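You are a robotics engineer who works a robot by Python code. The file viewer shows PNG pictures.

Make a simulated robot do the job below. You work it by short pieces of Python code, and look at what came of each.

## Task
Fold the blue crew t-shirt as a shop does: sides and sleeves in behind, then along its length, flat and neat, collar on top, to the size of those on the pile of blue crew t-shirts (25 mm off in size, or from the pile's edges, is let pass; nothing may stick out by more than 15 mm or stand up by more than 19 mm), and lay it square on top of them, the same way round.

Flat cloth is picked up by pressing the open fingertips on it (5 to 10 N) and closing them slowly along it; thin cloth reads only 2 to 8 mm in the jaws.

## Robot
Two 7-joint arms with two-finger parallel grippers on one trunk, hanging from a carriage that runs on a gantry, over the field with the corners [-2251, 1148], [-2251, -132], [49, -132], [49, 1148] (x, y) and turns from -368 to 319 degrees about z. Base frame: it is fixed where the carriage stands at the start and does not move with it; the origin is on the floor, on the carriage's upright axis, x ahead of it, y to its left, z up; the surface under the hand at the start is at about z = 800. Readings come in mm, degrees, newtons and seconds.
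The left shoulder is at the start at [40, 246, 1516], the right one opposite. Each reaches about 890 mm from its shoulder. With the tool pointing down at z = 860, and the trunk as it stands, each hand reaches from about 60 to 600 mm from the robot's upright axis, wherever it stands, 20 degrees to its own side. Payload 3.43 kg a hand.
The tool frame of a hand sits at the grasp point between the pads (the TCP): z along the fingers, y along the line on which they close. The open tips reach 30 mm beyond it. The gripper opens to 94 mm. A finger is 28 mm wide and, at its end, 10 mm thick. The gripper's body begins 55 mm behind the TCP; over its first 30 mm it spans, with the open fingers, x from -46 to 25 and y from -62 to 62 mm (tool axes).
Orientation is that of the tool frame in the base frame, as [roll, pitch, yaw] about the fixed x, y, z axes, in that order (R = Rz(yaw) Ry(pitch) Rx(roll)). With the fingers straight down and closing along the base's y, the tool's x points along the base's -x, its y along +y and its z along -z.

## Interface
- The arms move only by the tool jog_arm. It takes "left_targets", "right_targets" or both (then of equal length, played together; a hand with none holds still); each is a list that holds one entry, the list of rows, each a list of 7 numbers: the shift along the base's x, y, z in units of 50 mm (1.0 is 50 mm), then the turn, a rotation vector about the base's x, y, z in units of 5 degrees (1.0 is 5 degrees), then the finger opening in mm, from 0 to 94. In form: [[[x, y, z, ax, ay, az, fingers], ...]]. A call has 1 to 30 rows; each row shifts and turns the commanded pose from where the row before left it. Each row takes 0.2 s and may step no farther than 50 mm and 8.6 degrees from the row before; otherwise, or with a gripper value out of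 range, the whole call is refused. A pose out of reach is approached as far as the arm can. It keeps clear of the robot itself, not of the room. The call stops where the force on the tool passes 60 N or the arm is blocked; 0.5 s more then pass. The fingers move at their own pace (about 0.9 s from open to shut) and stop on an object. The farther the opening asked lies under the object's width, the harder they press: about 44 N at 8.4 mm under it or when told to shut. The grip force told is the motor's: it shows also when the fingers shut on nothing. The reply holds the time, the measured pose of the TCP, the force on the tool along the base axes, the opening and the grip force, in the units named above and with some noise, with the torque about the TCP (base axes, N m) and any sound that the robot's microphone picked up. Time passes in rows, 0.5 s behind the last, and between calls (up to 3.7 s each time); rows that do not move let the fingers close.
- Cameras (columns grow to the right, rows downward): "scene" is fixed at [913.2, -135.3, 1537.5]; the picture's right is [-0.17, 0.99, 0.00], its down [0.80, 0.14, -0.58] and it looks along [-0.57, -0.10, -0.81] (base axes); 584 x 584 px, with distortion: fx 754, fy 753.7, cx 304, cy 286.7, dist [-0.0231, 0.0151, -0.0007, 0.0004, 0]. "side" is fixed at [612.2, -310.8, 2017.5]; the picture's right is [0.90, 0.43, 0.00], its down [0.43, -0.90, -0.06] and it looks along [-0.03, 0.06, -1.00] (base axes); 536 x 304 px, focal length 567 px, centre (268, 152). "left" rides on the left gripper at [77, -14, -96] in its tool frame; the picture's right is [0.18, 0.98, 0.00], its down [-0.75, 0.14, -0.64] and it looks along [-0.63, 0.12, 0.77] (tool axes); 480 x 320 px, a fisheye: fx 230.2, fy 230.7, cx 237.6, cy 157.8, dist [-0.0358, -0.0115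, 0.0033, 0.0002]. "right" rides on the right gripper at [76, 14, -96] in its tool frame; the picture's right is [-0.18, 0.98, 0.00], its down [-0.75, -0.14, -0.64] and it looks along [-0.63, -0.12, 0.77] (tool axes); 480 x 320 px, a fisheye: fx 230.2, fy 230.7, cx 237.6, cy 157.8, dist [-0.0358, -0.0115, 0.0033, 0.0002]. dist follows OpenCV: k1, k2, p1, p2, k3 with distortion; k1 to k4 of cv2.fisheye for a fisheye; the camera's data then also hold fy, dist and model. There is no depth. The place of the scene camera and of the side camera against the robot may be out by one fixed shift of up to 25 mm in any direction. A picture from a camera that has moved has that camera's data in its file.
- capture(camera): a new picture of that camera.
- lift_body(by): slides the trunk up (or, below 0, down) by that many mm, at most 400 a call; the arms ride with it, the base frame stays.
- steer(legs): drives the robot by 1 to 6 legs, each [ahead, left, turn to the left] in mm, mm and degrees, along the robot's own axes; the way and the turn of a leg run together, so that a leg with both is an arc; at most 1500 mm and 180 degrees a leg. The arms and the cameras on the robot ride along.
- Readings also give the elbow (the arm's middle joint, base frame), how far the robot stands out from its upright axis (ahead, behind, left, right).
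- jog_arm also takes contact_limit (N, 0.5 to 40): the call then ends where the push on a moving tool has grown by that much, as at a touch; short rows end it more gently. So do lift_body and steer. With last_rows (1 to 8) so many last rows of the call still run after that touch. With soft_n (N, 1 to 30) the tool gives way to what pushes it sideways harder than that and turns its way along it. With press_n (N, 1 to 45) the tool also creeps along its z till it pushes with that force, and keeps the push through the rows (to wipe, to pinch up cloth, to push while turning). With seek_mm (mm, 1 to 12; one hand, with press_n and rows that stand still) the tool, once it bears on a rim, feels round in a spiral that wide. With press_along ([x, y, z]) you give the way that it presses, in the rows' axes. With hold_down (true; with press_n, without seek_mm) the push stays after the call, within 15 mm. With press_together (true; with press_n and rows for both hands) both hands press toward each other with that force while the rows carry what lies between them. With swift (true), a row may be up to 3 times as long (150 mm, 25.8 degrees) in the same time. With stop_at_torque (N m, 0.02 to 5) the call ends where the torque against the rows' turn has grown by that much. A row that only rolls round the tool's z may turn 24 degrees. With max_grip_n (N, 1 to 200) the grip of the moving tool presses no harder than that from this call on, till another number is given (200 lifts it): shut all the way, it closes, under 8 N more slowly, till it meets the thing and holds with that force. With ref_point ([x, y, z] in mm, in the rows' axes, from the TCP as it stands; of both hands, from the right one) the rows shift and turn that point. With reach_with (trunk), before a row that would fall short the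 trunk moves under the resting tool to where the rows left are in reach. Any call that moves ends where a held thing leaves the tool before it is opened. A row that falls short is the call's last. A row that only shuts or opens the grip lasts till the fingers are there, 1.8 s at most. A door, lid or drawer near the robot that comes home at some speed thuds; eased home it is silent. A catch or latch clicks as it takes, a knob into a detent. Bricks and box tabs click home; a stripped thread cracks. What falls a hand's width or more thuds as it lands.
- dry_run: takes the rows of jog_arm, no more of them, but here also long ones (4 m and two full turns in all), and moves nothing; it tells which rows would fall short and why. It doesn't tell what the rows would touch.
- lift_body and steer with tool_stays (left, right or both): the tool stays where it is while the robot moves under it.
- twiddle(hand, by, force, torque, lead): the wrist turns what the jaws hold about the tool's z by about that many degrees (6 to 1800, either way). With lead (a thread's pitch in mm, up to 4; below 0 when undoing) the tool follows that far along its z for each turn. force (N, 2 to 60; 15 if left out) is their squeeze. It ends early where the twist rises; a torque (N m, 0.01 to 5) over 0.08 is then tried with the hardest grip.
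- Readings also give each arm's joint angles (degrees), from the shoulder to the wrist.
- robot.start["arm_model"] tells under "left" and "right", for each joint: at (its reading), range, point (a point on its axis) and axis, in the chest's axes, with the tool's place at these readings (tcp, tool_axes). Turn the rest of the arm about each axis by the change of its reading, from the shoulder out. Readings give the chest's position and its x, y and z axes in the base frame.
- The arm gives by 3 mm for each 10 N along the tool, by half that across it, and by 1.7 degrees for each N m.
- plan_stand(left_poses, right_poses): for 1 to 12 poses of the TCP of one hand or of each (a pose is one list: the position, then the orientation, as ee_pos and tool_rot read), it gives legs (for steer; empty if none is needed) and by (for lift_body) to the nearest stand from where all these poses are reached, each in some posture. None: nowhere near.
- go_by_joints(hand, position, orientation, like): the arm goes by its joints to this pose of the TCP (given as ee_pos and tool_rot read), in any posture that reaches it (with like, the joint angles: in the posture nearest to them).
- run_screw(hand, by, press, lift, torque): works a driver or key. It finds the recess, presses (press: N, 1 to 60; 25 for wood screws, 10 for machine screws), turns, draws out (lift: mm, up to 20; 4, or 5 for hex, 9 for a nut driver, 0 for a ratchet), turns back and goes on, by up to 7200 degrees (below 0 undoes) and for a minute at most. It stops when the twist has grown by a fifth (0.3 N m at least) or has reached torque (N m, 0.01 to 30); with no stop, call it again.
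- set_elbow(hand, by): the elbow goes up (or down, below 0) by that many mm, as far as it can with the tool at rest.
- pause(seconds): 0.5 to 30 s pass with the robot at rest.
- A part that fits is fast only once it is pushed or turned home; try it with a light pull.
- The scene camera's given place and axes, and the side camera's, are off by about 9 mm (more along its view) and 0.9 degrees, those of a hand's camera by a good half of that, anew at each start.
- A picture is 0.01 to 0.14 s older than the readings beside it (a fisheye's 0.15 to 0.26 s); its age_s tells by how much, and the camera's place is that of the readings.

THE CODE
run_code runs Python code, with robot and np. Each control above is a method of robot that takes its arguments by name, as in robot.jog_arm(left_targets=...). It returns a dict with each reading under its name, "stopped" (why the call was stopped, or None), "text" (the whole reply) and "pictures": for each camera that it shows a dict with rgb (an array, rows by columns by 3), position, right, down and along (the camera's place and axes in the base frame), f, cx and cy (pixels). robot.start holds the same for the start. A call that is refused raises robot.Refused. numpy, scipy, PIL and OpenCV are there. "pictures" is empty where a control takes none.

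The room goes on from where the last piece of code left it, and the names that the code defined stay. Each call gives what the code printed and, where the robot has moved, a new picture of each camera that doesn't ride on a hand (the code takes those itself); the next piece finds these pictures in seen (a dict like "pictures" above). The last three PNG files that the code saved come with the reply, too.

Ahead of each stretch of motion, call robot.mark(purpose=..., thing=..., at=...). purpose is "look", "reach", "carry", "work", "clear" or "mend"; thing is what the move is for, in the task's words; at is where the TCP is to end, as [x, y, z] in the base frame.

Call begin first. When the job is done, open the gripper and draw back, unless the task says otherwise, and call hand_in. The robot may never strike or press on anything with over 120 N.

Request:
begin()

```text
The code runs in /workdir/runs/start0.
time: 0.0
left_ee_pos: [390.2, -39.8, 1127.9]
left_tool_rot: [-180.0, 0.0, 179.9]
left_contact_force: [0.0, 0.0, 0.0]
left_wrist_torque: [0.0, 0.0, 0.0]
left_grip_width: 94.0
left_grip_force: 0.1
left_joint angles: [13.2, -6.1, -43.0, 100.9, 10.8, -115.1, 33.2]
left_elbow: [139.0, 189.0, 1195.0]
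right_ee_pos: [289.5, -361.9, 1050.2]
right_tool_rot: [-179.9, 0.0, 180.0]
right_contact_force: [0.0, 0.0, 0.0]
right_wrist_torque: [0.0, 0.0, 0.0]
right_grip_width: 94.0
right_grip_force: 0.0
right_joint angles: [22.0, 72.5, -53.6, 119.3, -70.7, -28.9, 125.5]
right_elbow: [104.0, -562.0, 1406.0]
trunk travel left (down, up): [-669.0, 112.0]
robot x, y, heading: [0.0, -1.6, -0.0]
stands out: [440.0, 90.0, 310.0, 640.0]
chest position: [-0.0, 0.0, 1515.6]
chest axes: [[1.0, 0.0, 0.0], [0.0, 1.0, 0.0], [0.0, 0.0, 1.0]]
at 0 s; pictures: scene, side
```

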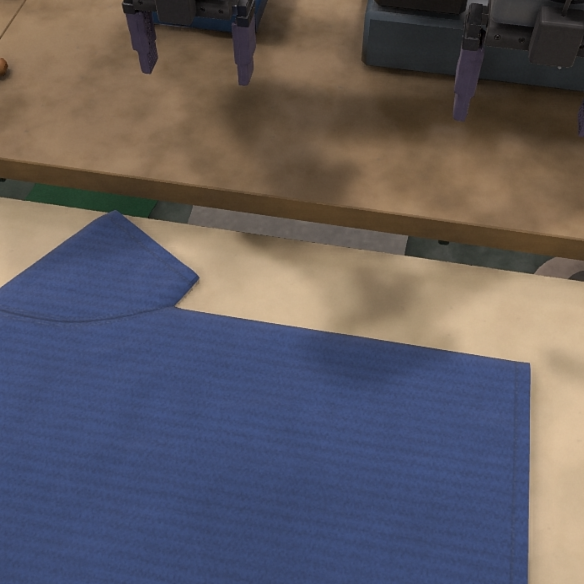

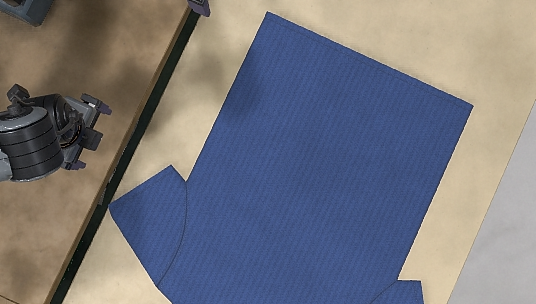

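```python
from PIL import Image
import cv2
s=robot.start
for k,v in s.items():
    if k not in('pictures','text'): print(k,v)
for c,p in s['pictures'].items():
    print(c,{k:v for k,v in p.items() if k!='rgb'})
P={}
for c in ['left','right']:
    r=robot.capture(camera=c)
    print(r.keys())
    p=r['pictures'][c]; P[c]=p
    print(c,{k:v for k,v in p.items() if k!='rgb'})
    Image.fromarray(p['rgb']).resize((1440,960),Image.LANCZOS).save(c+'.png')
Image.fromarray(s['pictures']['side']['rgb']).resize((1608,912),Image.LANCZOS).save('side.png')
```

```text
stopped None
time 0.0
left_ee_pos [390.2, -39.8, 1127.9]
left_tool_rot [-180.0, 0.0, 179.9]
left_contact_force [0.0, 0.0, 0.0]
left_wrist_torque [0.0, 0.0, 0.0]
left_grip_width 94.0
left_grip_force 0.1
left_joint angles [13.2, -6.1, -43.0, 100.9, 10.8, -115.1, 33.2]
left_elbow [139.0, 189.0, 1195.0]
right_ee_pos [289.5, -361.9, 1050.2]
right_tool_rot [-179.9, 0.0, 180.0]
right_contact_force [0.0, 0.0, 0.0]
right_wrist_torque [0.0, 0.0, 0.0]
right_grip_width 94.0
right_grip_force 0.0
right_joint angles [22.0, 72.5, -53.6, 119.3, -70.7, -28.9, 125.5]
right_elbow [104.0, -562.0, 1406.0]
trunk travel left (down, up) [-669.0, 112.0]
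robot x, y, heading [0.0, -1.6, -0.0]
stands out [440.0, 90.0, 310.0, 640.0]
chest position [-0.0, 0.0, 1515.6]
chest axes [[1.0, 0.0, 0.0], [0.0, 1.0, 0.0], [0.0, 0.0, 1.0]]
arm_model {'left': {'at': [13.21, -6.08, -43.0, 100.95, 10.82, -115.1, 33.25], 'range': [[-66.0, 170.0], [-23.0, 147.0], [-147.0, 147.0], [2.0, 144.0], [-84.0, 84.0], [-115.0, 115.0], [-172.0, 172.0]], 'point': [[40.0, 173.2, 0.0], [40.0, 246.2, 0.0], [63.1, 235.4, -98.4], [138.8, 189.1, -320.5], [330.9, -0.9, -230.8], [390.0, -39.8, -197.6], [390.1, -39.8, -252.6]], 'axis': [[0.0, -1.0, 0.0], [0.9735, 0.0, 0.2286], [-0.2273, 0.1058, 0.9681], [-0.6817, -0.7272, -0.0806], [-0.3552, 0.2327, 0.9053], [-0.5495, -0.8355, -0.0009], [-0.0009, -0.0005, 1.0]], 'slides': [False, False, False, False, False, False, False], 'tcp': [390.2, -39.8, -387.6], 'tool_axes': [[-1.0, 0.0015, -0.0009], [0.0015, 1.0, 0.0005], [0.0009, 0.0005, -1.0]]}, 'right': {'at': [22.04, 72.51, -53.62, 119.3, -70.71, -28.91, 125.5], 'range': [[-66.0, 170.0], [-23.0, 147.0], [-147.0, 147.0], [2.0, 144.0], [-84.0, 84.0], [-115.0, 115.0], [-172.0, 172.0]], 'point': [[40.0, -173.2, 0.0], [40.0, -246.2, 0.0], [51.5, -343.1, -28.3], [104.4, -561.7, -109.7], [311.5, -392.2, -206.9], [289.6, -361.6, -275.4], [289.6, -361.6, -330.4]], 'axis': [[0.0, -1.0, 0.0], [-0.9269, 0.0, -0.3753], [0.1128, -0.9538, -0.2786], [0.534, -0.1783, 0.8265], [0.5085, -0.7133, -0.4824], [0.814, 0.5809, -0.001], [-0.0001, -0.0016, -1.0]], 'slides': [False, False, False, False, False, False, False], 'tcp': [289.6, -361.9, -465.4], 'tool_axes': [[-1.0, -0.0001, 0.0001], [-0.0001, 1.0, -0.0016], [-0.0001, -0.0016, -1.0]]}}
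scene {'position': array([ 913.2, -135.3, 1537.5]), 'right': array([-0.1695,  0.9855,  0.    ]), 'down': array([ 0.8004,  0.1377, -0.5835]), 'along': array([-0.575 , -0.0989, -0.8121]), 'f': 754.0, 'cx': 304.0, 'cy': 286.7, 'fy': 753.7, 'dist': array([-0.0231,  0.0151, -0.0007,  0.0004,  0.    ]), 'model': 'radial', 'age_s': 0.104}
right {'position': array([ 212.4, -346.8, 1146.9]), 'right': array([ 0.1838,  0.9829, -0.0026]), 'down': array([ 0.7534, -0.1391,  0.6428]), 'along': array([ 0.6314, -0.1201, -0.7661]), 'f': 230.2, 'cx': 237.6, 'cy': 157.8, 'fy': 230.7, 'dist': array([-0.0358, -0.0115,  0.0033,  0.0002]), 'model': 'fisheye', 'age_s': 0.222}
left {'position': array([ 312.4,  -53.8, 1225. ]), 'right': array([-1.827e-01,  9.832e-01, -9.000e-04]), 'down': array([0.7529, 0.1405, 0.643 ]), 'along': array([ 0.6324,  0.1169, -0.7658]), 'f': 230.2, 'cx': 237.6, 'cy': 157.8, 'fy': 230.7, 'dist': array([-0.0358, -0.0115,  0.0033,  0.0002]), 'model': 'fisheye', 'age_s': 0.178}
side {'position': array([ 612.2, -310.8, 2017.5]), 'right': array([0.9045, 0.4266, 0.    ]), 'down': array([ 0.4257, -0.9027, -0.0624]), 'along': array([-0.0266,  0.0565, -0.998 ]), 'f': 567.3, 'cx': 268.0, 'cy': 152.0, 'age_s': 0.104}
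dict_keys(['stopped', 'text', 'taken', 'pictures'])
left {'position': array([ 312.4,  -53.8, 1225. ]), 'right': array([-1.827e-01,  9.832e-01, -9.000e-04]), 'down': array([0.7529, 0.1405, 0.643 ]), 'along': array([ 0.6324,  0.1169, -0.7658]), 'f': 230.2, 'cx': 237.6, 'cy': 157.8, 'fy': 230.7, 'dist': array([-0.0358, -0.0115,  0.0033,  0.0002]), 'model': 'fisheye', 'age_s': 0.178}
dict_keys(['stopped', 'text', 'taken', 'pictures'])
right {'position': array([ 212.4, -346.8, 1146.9]), 'right': array([ 0.1838,  0.9829, -0.0026]), 'down': array([ 0.7534, -0.1391,  0.6428]), 'along': array([ 0.6314, -0.1201, -0.7661]), 'f': 230.2, 'cx': 237.6, 'cy': 157.8, 'fy': 230.7, 'dist': array([-0.0358, -0.0115,  0.0033,  0.0002]), 'model': 'fisheye', 'age_s': 0.222}
at 0 s; pictures: left.png, right.png, side.png
```

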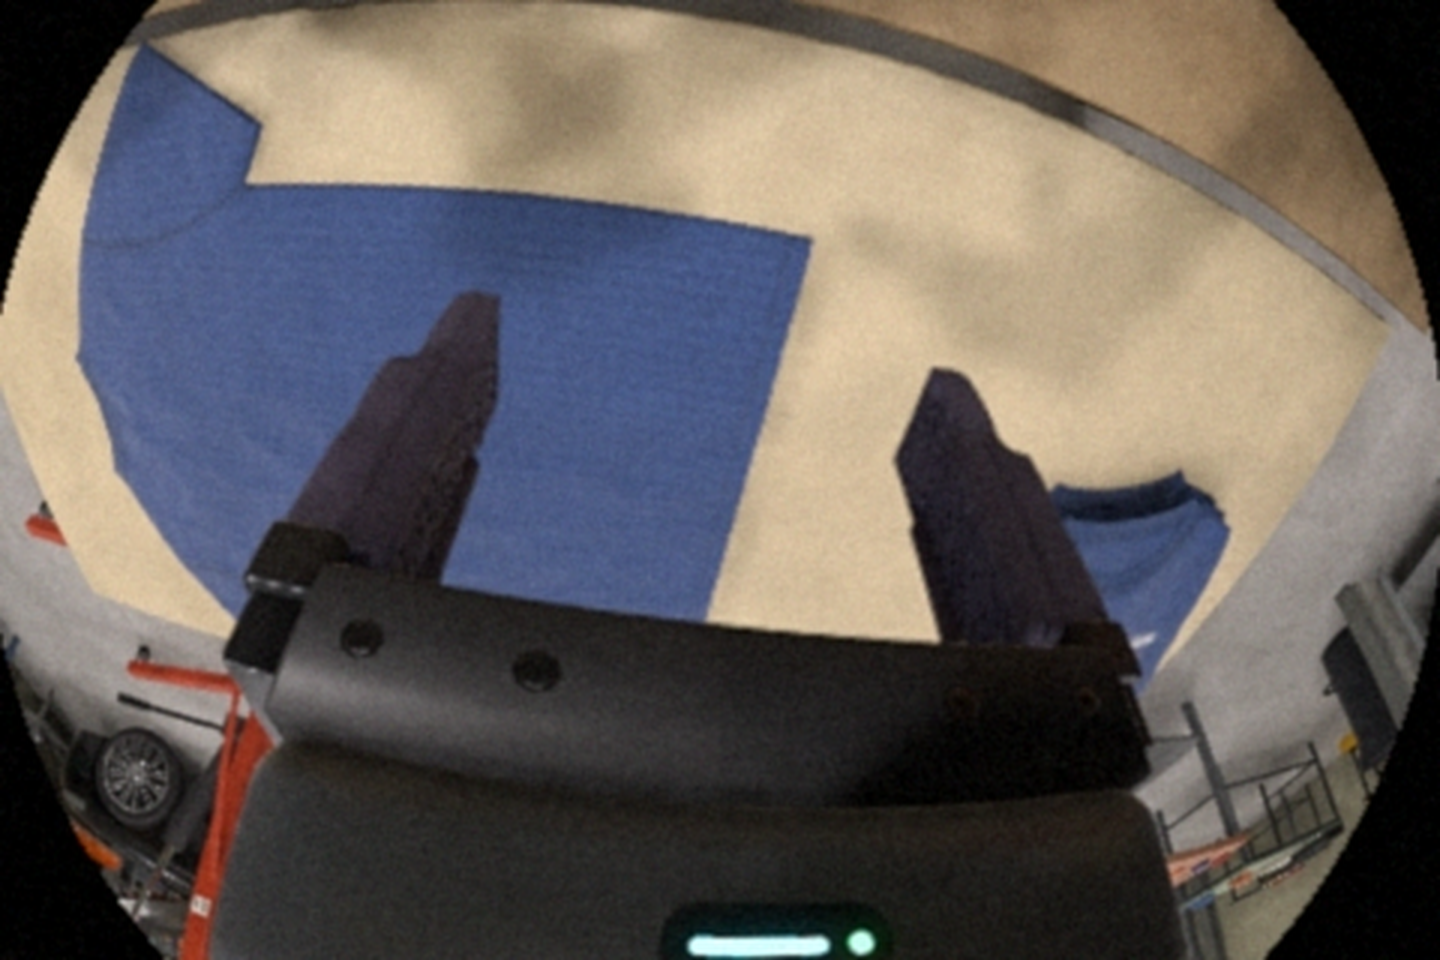

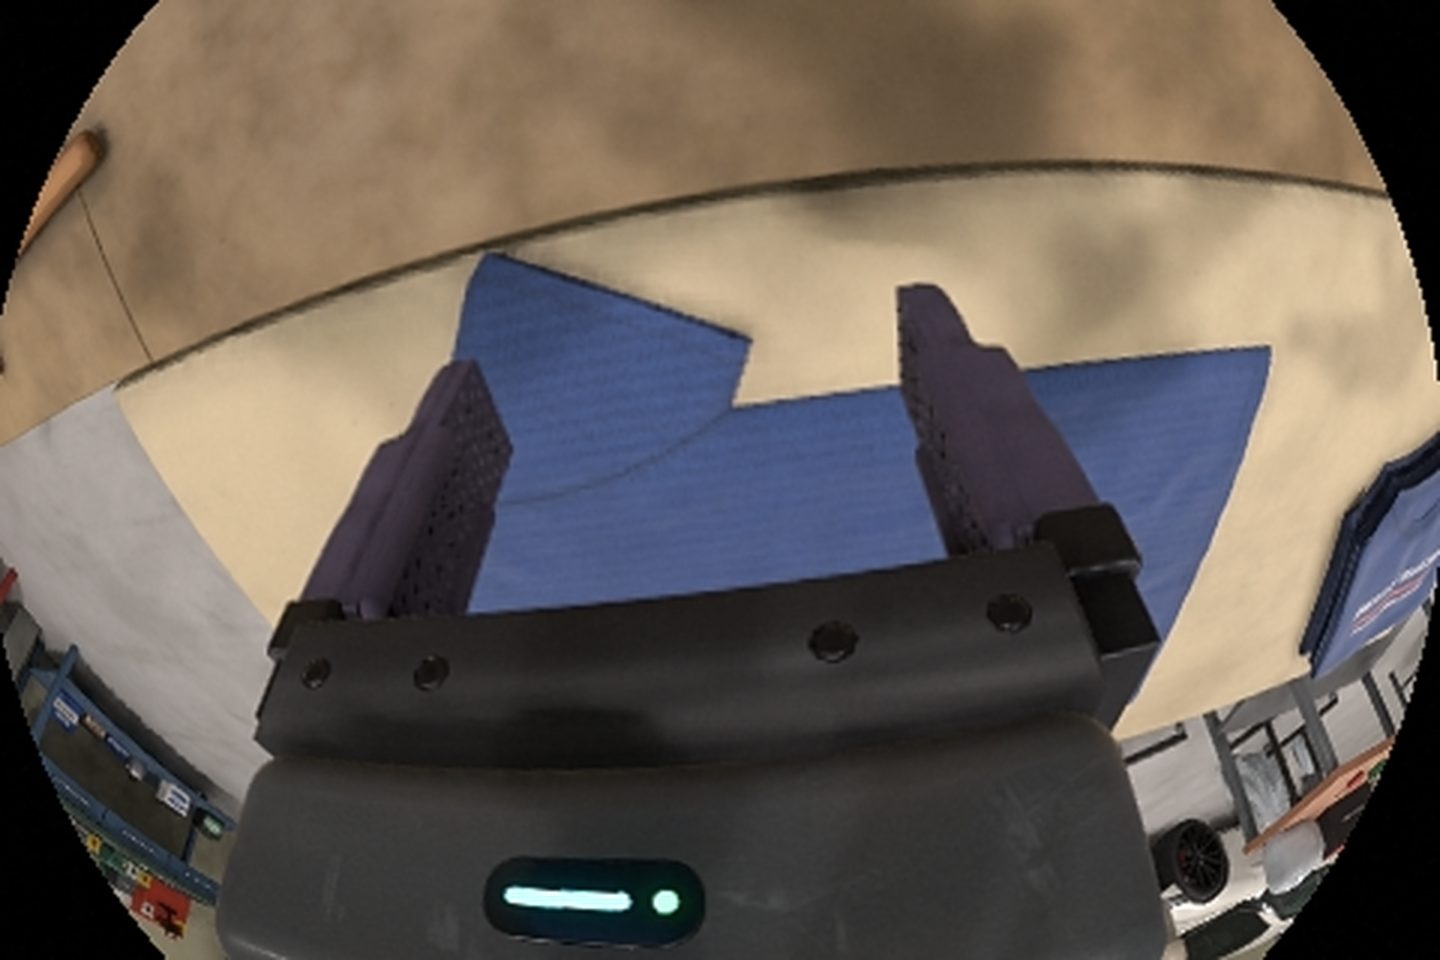

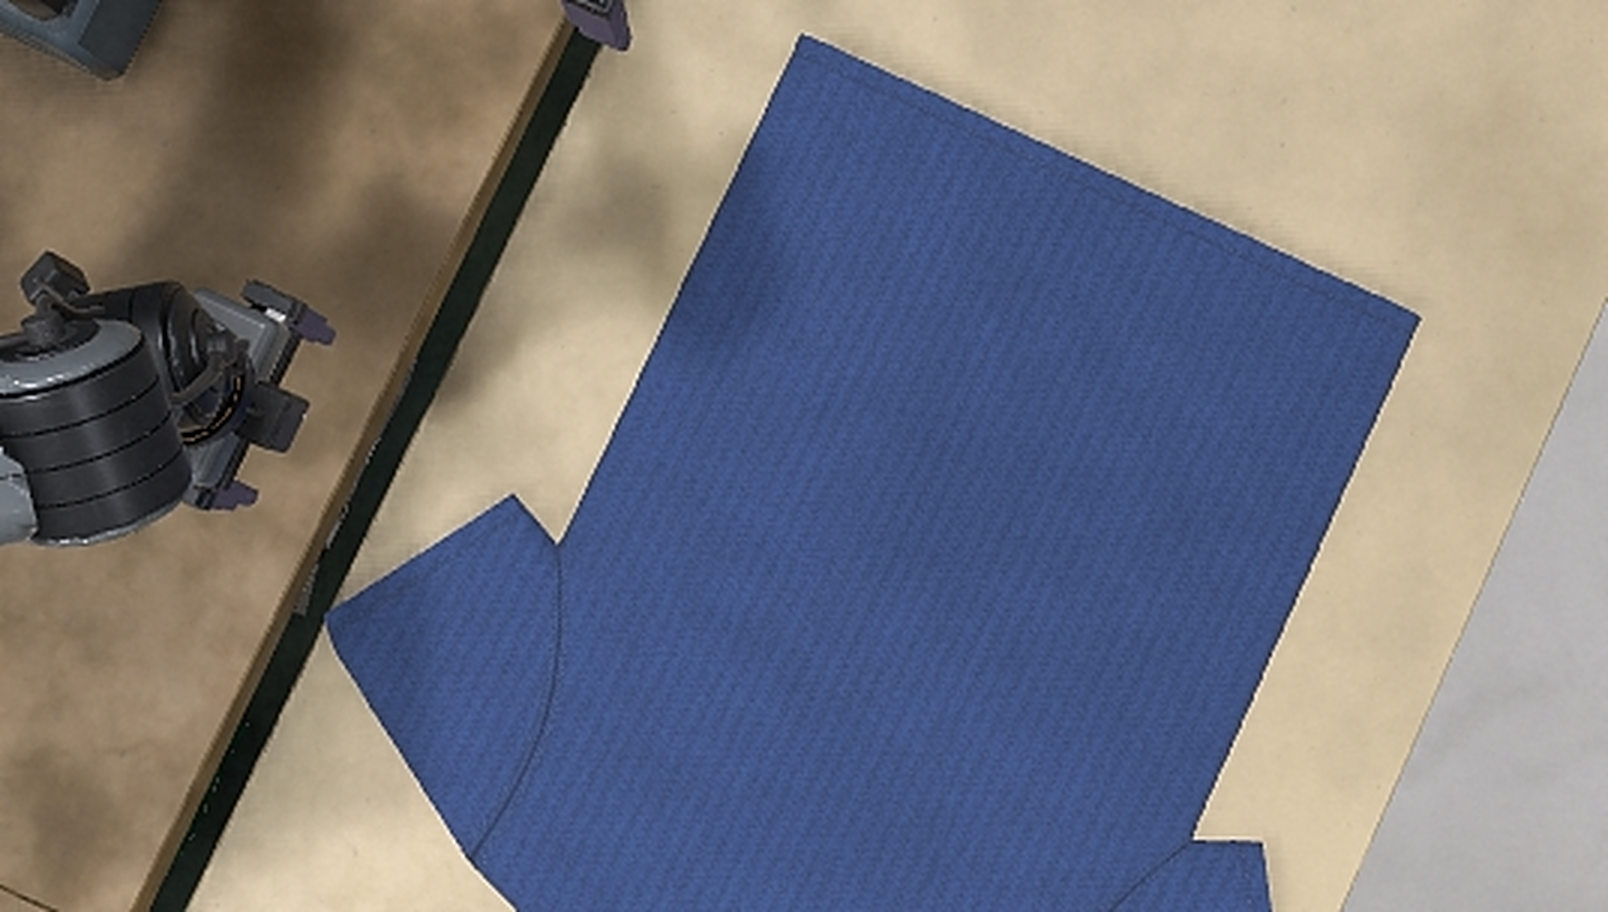

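```python
from PIL import ImageDraw
def proj(p,X):
    X=np.asarray(X,float); d=X-np.asarray(p['position'])
    x=d@np.asarray(p['right']); y=d@np.asarray(p['down']); z=d@np.asarray(p['along'])
    fx=p['f']; fy=p.get('fy',fx); m=p.get('model')
    if m=='fisheye':
        r=np.hypot(x,y)+1e-9; th=np.arctan2(r,z); k=p['dist']
        td=th*(1+k[0]*th**2+k[1]*th**4+k[2]*th**6+k[3]*th**8)
        u=fx*td*x/r+p['cx']; v=fy*td*y/r+p['cy']
        bad=th>1.45
    else:
        a=x/z;b=y/z
        if m=='radial':
            k=p['dist']; r2=a*a+b*b; g=1+k[0]*r2+k[1]*r2**2+k[4]*r2**3
            a,b=a*g+2*k[2]*a*b+k[3]*(r2+2*a*a), b*g+k[2]*(r2+2*b*b)+2*k[3]*a*b
        u=fx*a+p['cx']; v=fy*b+p['cy']; bad=z<=0
    u=np.where(bad,-999,u); v=np.where(bad,-999,v)
    return np.stack([u,v],-1)
def ray(p,u,v):
    fx=p['f']; fy=p.get('fy',fx); m=p.get('model')
    a=(u-p['cx'])/fx; b=(v-p['cy'])/fy
    if m=='fisheye':
        td=np.hypot(a,b)+1e-12; th=td; k=p['dist']
        for i in range(30): th=td/(1+k[0]*th**2+k[1]*th**4+k[2]*th**6+k[3]*th**8)
        d=np.array([np.sin(th)*a/td,np.sin(th)*b/td,np.cos(th)])
    else:
        if m=='radial':
            q=cv2.undistortPoints(np.array([[[a,b]]],float),np.eye(3),np.array(p['dist']))[0,0]; a,b=q
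        d=np.array([a,b,1.])
    D=d[0]*np.asarray(p['right'])+d[1]*np.asarray(p['down'])+d[2]*np.asarray(p['along'])
    return D/np.linalg.norm(D)
def hit(p,u,v,z=800):
    D=ray(p,u,v); o=np.asarray(p['position']); return o+D*(z-o[2])/D[2]
def top(p,z=800,xr=(250,1350),yr=(-950,750),s=1.0,grid=100,fn=None):
    # picture: right = -y , up = +x
    ys=np.arange(yr[1],yr[0],-1/s); xs=np.arange(xr[1],xr[0],-1/s)
    Y,X=np.meshgrid(ys,xs); uv=proj(p,np.stack([X,Y,np.full_like(X,z)],-1)).astype(np.float32)
    im=cv2.remap(np.ascontiguousarray(p['rgb']),uv[...,0],uv[...,1],cv2.INTER_CUBIC)
    I=Image.fromarray(im)
    if grid:
        d=ImageDraw.Draw(I,'RGBA')
        for x in range(int(np.ceil(xr[0]/grid))*grid,int(xr[1])+1,grid):
            v=(xr[1]-x)*s; d.line([(0,v),(I.width,v)],fill=(255,0,0,70)); d.text((2,v+1),str(x),fill=(255,0,0,255))
        for y in range(int(np.ceil(yr[0]/grid))*grid,int(yr[1])+1,grid):
            u=(yr[1]-y)*s; d.line([(u,0),(u,I.height)],fill=(255,0,0,70)); d.text((u+2,2),str(y),fill=(255,0,0,255))
    if fn: I.save(fn)
    return I
S0=s['pictures']
top(S0['side'],fn='a.png'); top(S0['left'],fn='b.png'); top(S0['right'],fn='c.png')
for n,(u,v) in dict(hemN=(802,34),hemF=(1421,318),pitN=(558,545),pitF=(1193,840),slN1=(514,494),slN2=(326,620),shN=(472,860),slF1=(1262,843)).items():
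    print(n,hit(S0['side'],(u+.5)/3-.5,(v+.5)/3-.5).round(0))
for n,(u,v) in dict(hemN=(530,363),pitN=(175,307),slN1=(199,278),slN2=(115,211)).items():
    print(n,hit(S0['scene'],u,v).round(0))
for n,(u,v) in dict(hemN=(812,239),pitN=(247,184),slN1=(261,125),slN2=(145,42)).items():
    print(n,hit(S0['left'],(u+.5)/3-.5,(v+.5)/3-.5).round(0))
for n,(u,v) in dict(hemN=(1271,346),pitN=(733,407),slN1=(751,340),slN2=(489,252)).items():
    print(n,hit(S0['right'],(u+.5)/3-.5,(v+.5)/3-.5).round(0))
```

```text
hemN [446.  36. 800.]
hemF [938.  38. 800.]
pitN [ 447. -374.  800.]
pitF [ 944. -370.  800.]
slN1 [ 403. -355.  800.]
slN2 [ 321. -493.  800.]
shN [ 489. -600.  800.]
slF1 [ 988. -351.  800.]
hemN [452.  43. 800.]
pitN [ 446. -370.  800.]
slN1 [ 400. -353.  800.]
slN2 [ 313. -488.  800.]
hemN [455.  37. 800.]
pitN [ 453. -376.  800.]
slN1 [ 407. -360.  800.]
slN2 [ 323. -491.  800.]
hemN [451.  30. 800.]
pitN [ 448. -380.  800.]
slN1 [ 404. -362.  800.]
slN2 [ 319. -494.  800.]
at 0 s; pictures: a.png, b.png, c.png
```

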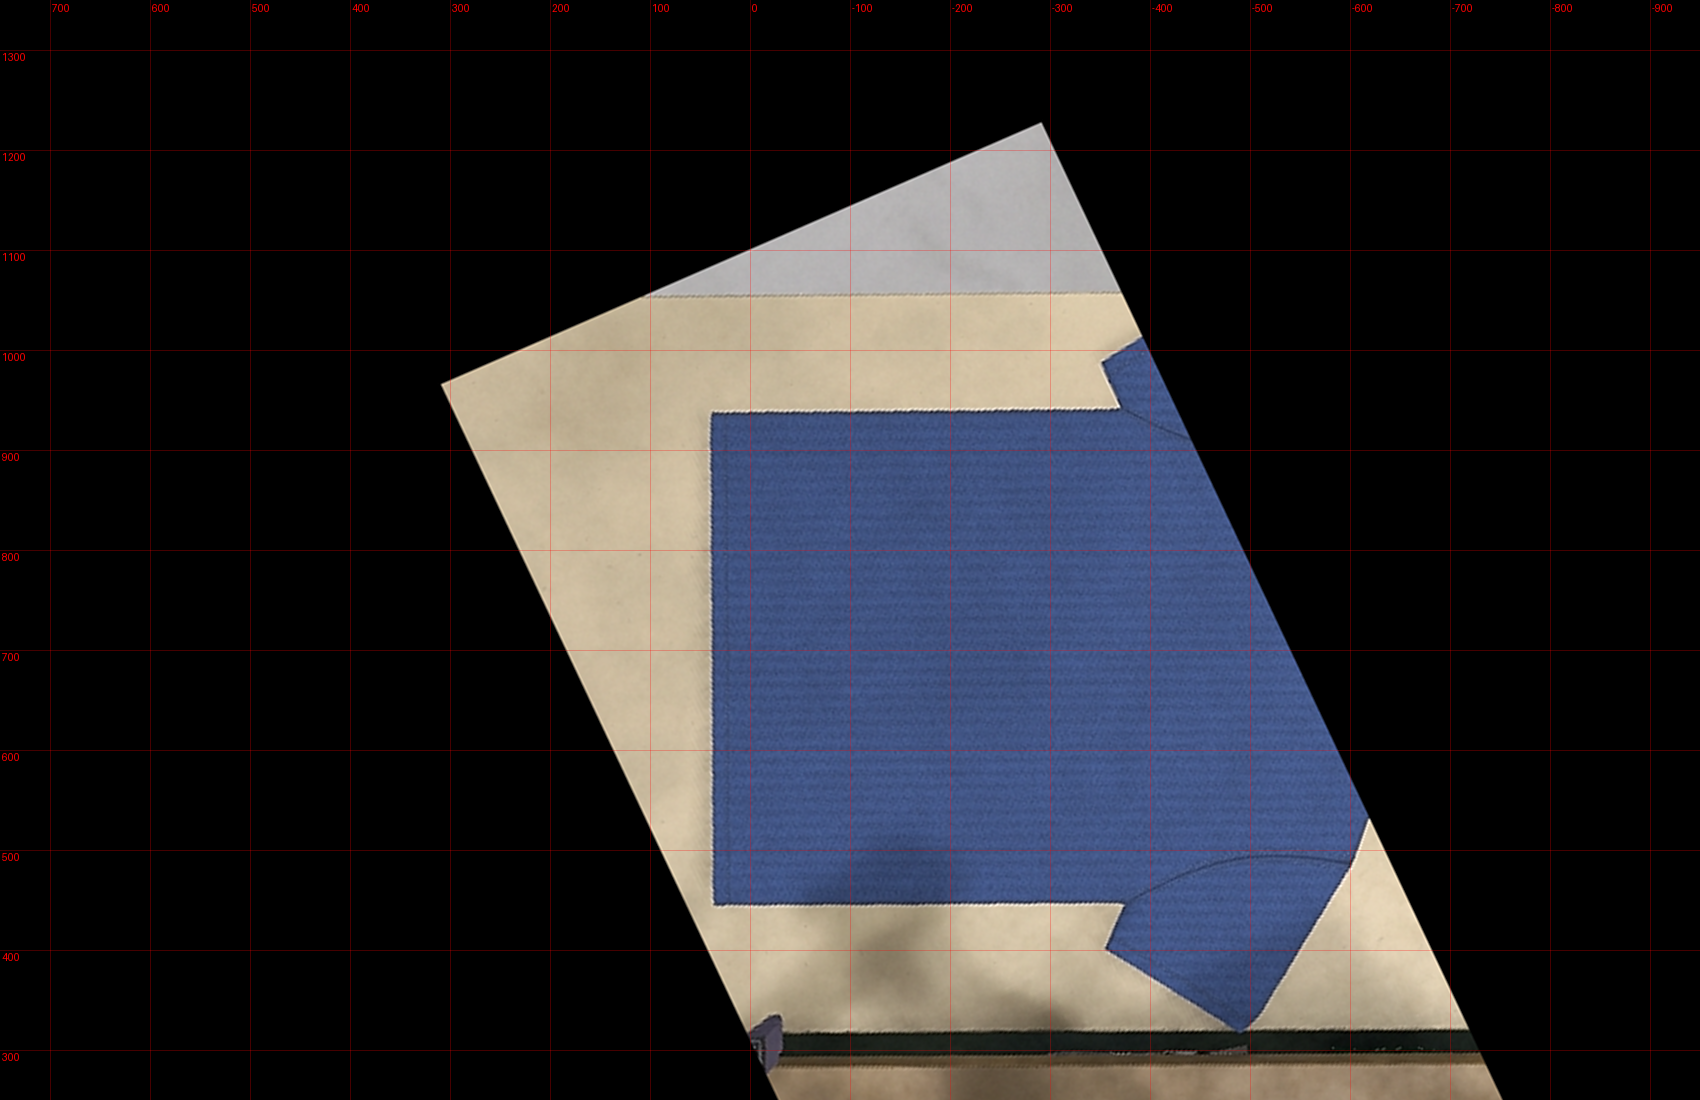

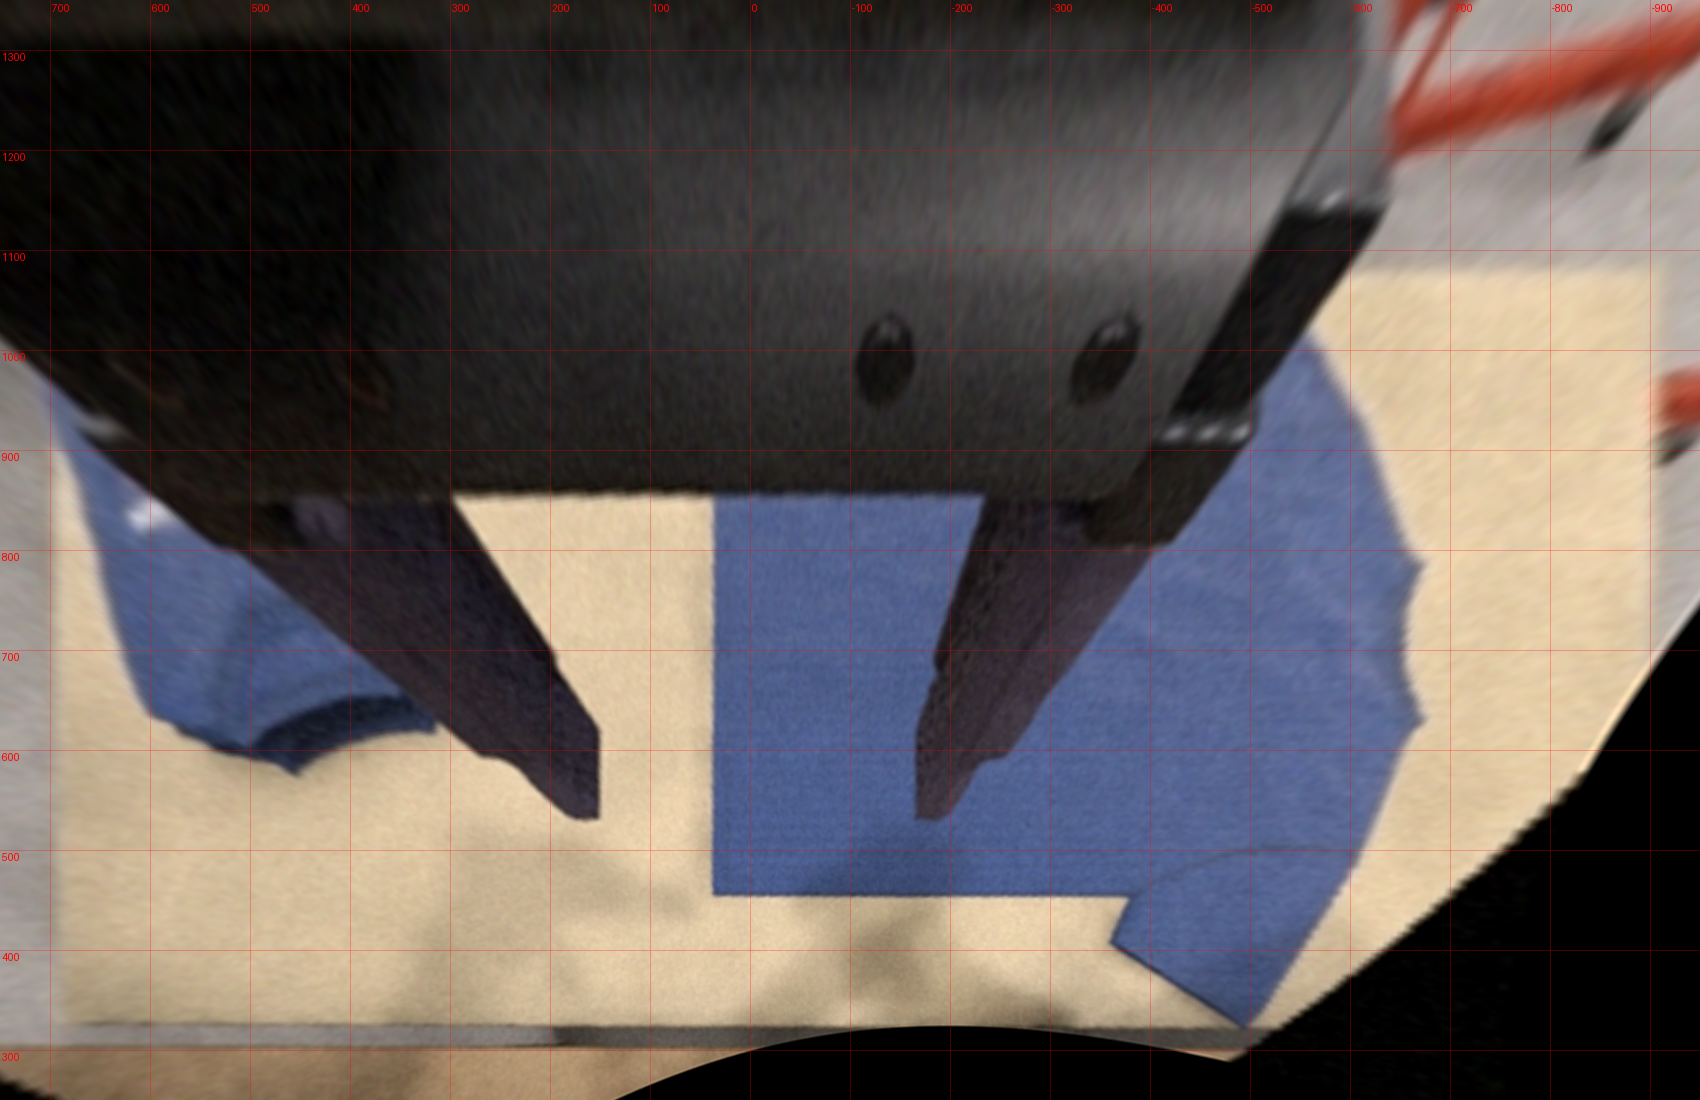

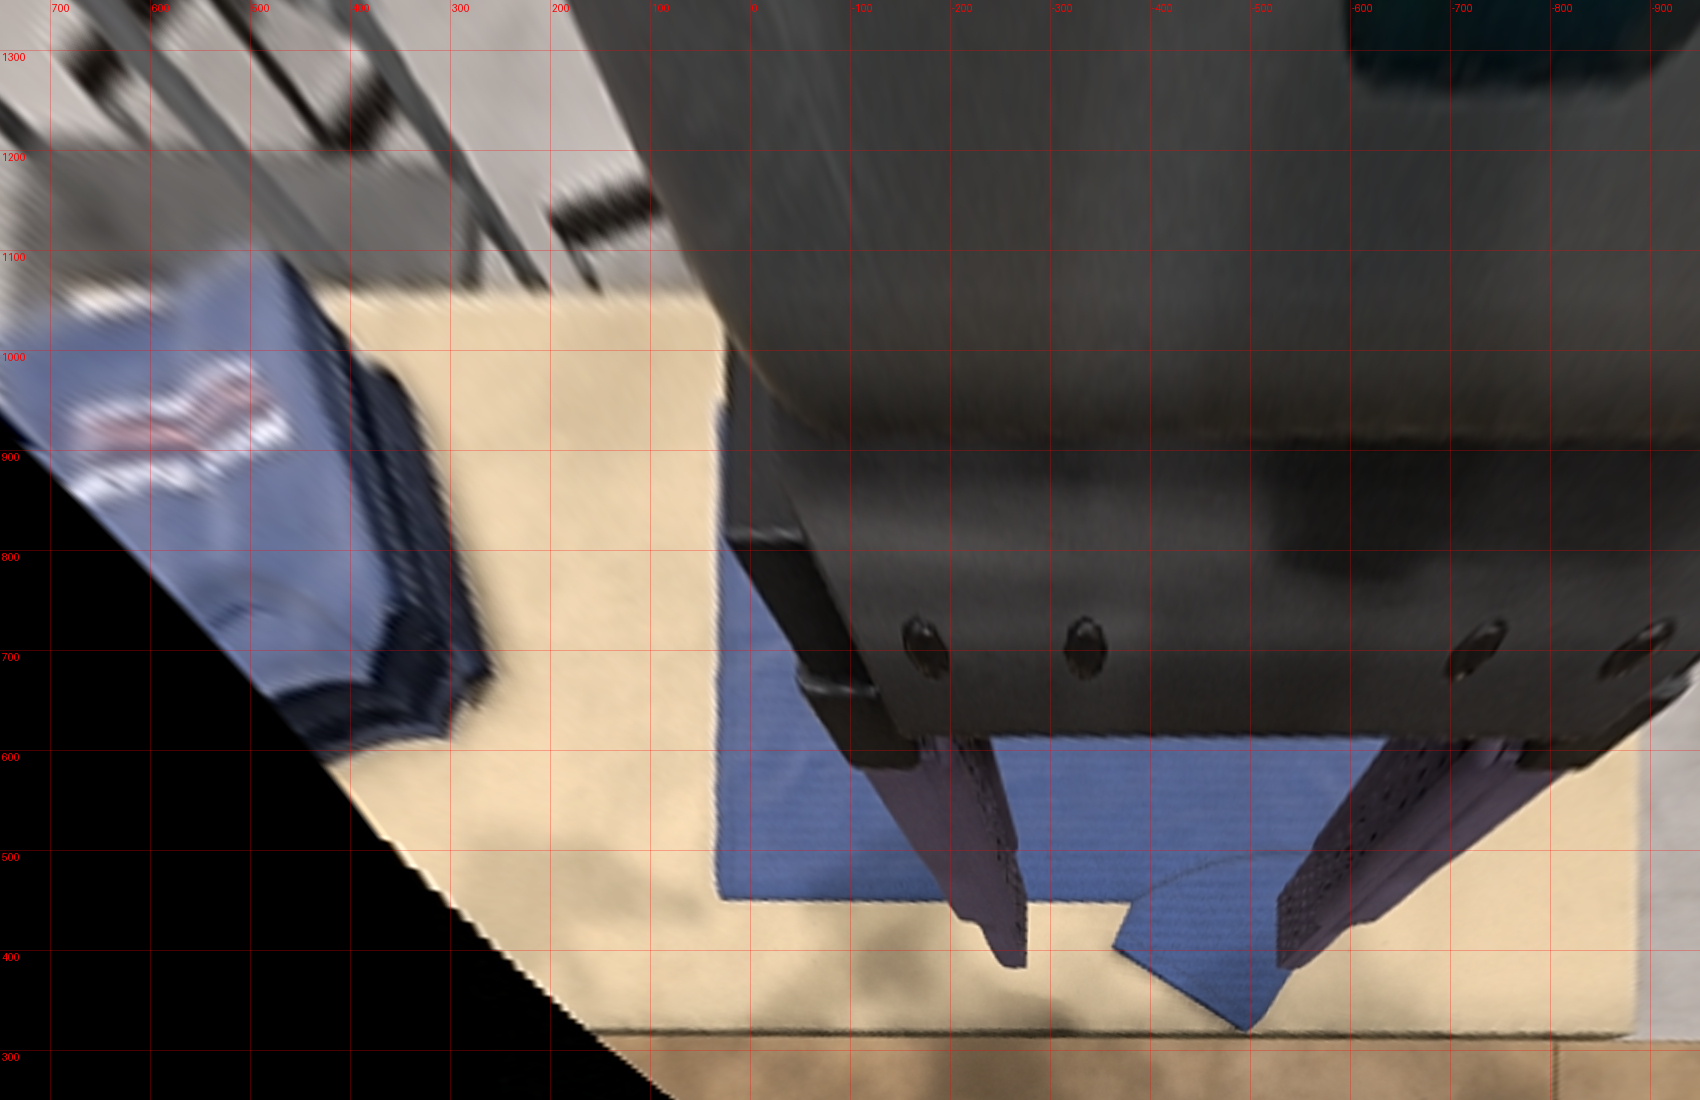

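```python
def crop(p,box,k,fn):
    Image.fromarray(p['rgb']).crop(box).resize(((box[2]-box[0])*k,(box[3]-box[1])*k),Image.LANCZOS).save(fn)
crop(S0['scene'],(0,0,584,300),3,'a.png')
crop(S0['side'],(0,0,230,304),4,'b.png')
def avg(c,n=8):
    ps=[robot.capture(camera=c)['pictures'][c] for i in range(n)]
    p=dict(ps[-1]); p['rgb']=np.mean([q['rgb'].astype(float) for q in ps],0).round().astype(np.uint8); return p
R0=avg('right'); L0=avg('left')
a=Image.fromarray(R0['rgb']).crop((400,120,480,250)).resize((640,1040),Image.LANCZOS)
b=Image.fromarray(L0['rgb']).crop((330,120,440,250)).resize((880,1040),Image.LANCZOS)
I=Image.new('RGB',(1520,1040)); I.paste(a,(0,0)); I.paste(b,(640,0)); I.save('c.png')
def tri(obs):
    A=np.zeros((3,3));b=np.zeros(3)
    for p,u,v in obs:
        d=ray(p,u,v); M=np.eye(3)-np.outer(d,d); A+=M; b+=M@p['position']
    X=np.linalg.solve(A,b); return X,[ (proj(p,X)-[u,v]).round(1) for p,u,v in obs]
print(tri([(S0['scene'],363,65),(S0['side'],40,26)]))
for z in (860,885,910): print(z,hit(S0['scene'],363,65,z),hit(S0['side'],40,26,z),hit(S0['scene'],300,196,z),hit(S0['scene'],583,90,z),hit(S0['scene'],255,30,z))
```

```text
(array([  39.19239183, -205.62550176,  856.82191225]), [array([-3.1,  0.6]), array([ 0.3, -2.1])])
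860 [  41.21535911 -201.18446202  860.        ] [  42.1516663 -210.1897823  860.       ] [ 300.9484934  -245.53258458  860.        ] [ 42.48521586 101.95120216 860.        ] [ -11.96737323 -367.52957495  860.        ]
885 [  73.39191413 -198.75330106  885.        ] [  54.46372534 -212.36278916  885.        ] [ 323.54079992 -241.46496153  885.        ] [ 74.61491269  93.19654526 885.        ] [  22.17164424 -358.96021794  885.        ]
910 [ 105.56846914 -196.3221401   910.        ] [  66.77578439 -214.53579602  910.        ] [ 346.13310643 -237.39733849  910.        ] [106.74460952  84.44188835 910.        ] [  56.3106617  -350.39086093  910.        ]
at 0 s; pictures: a.png, b.png, c.png
```

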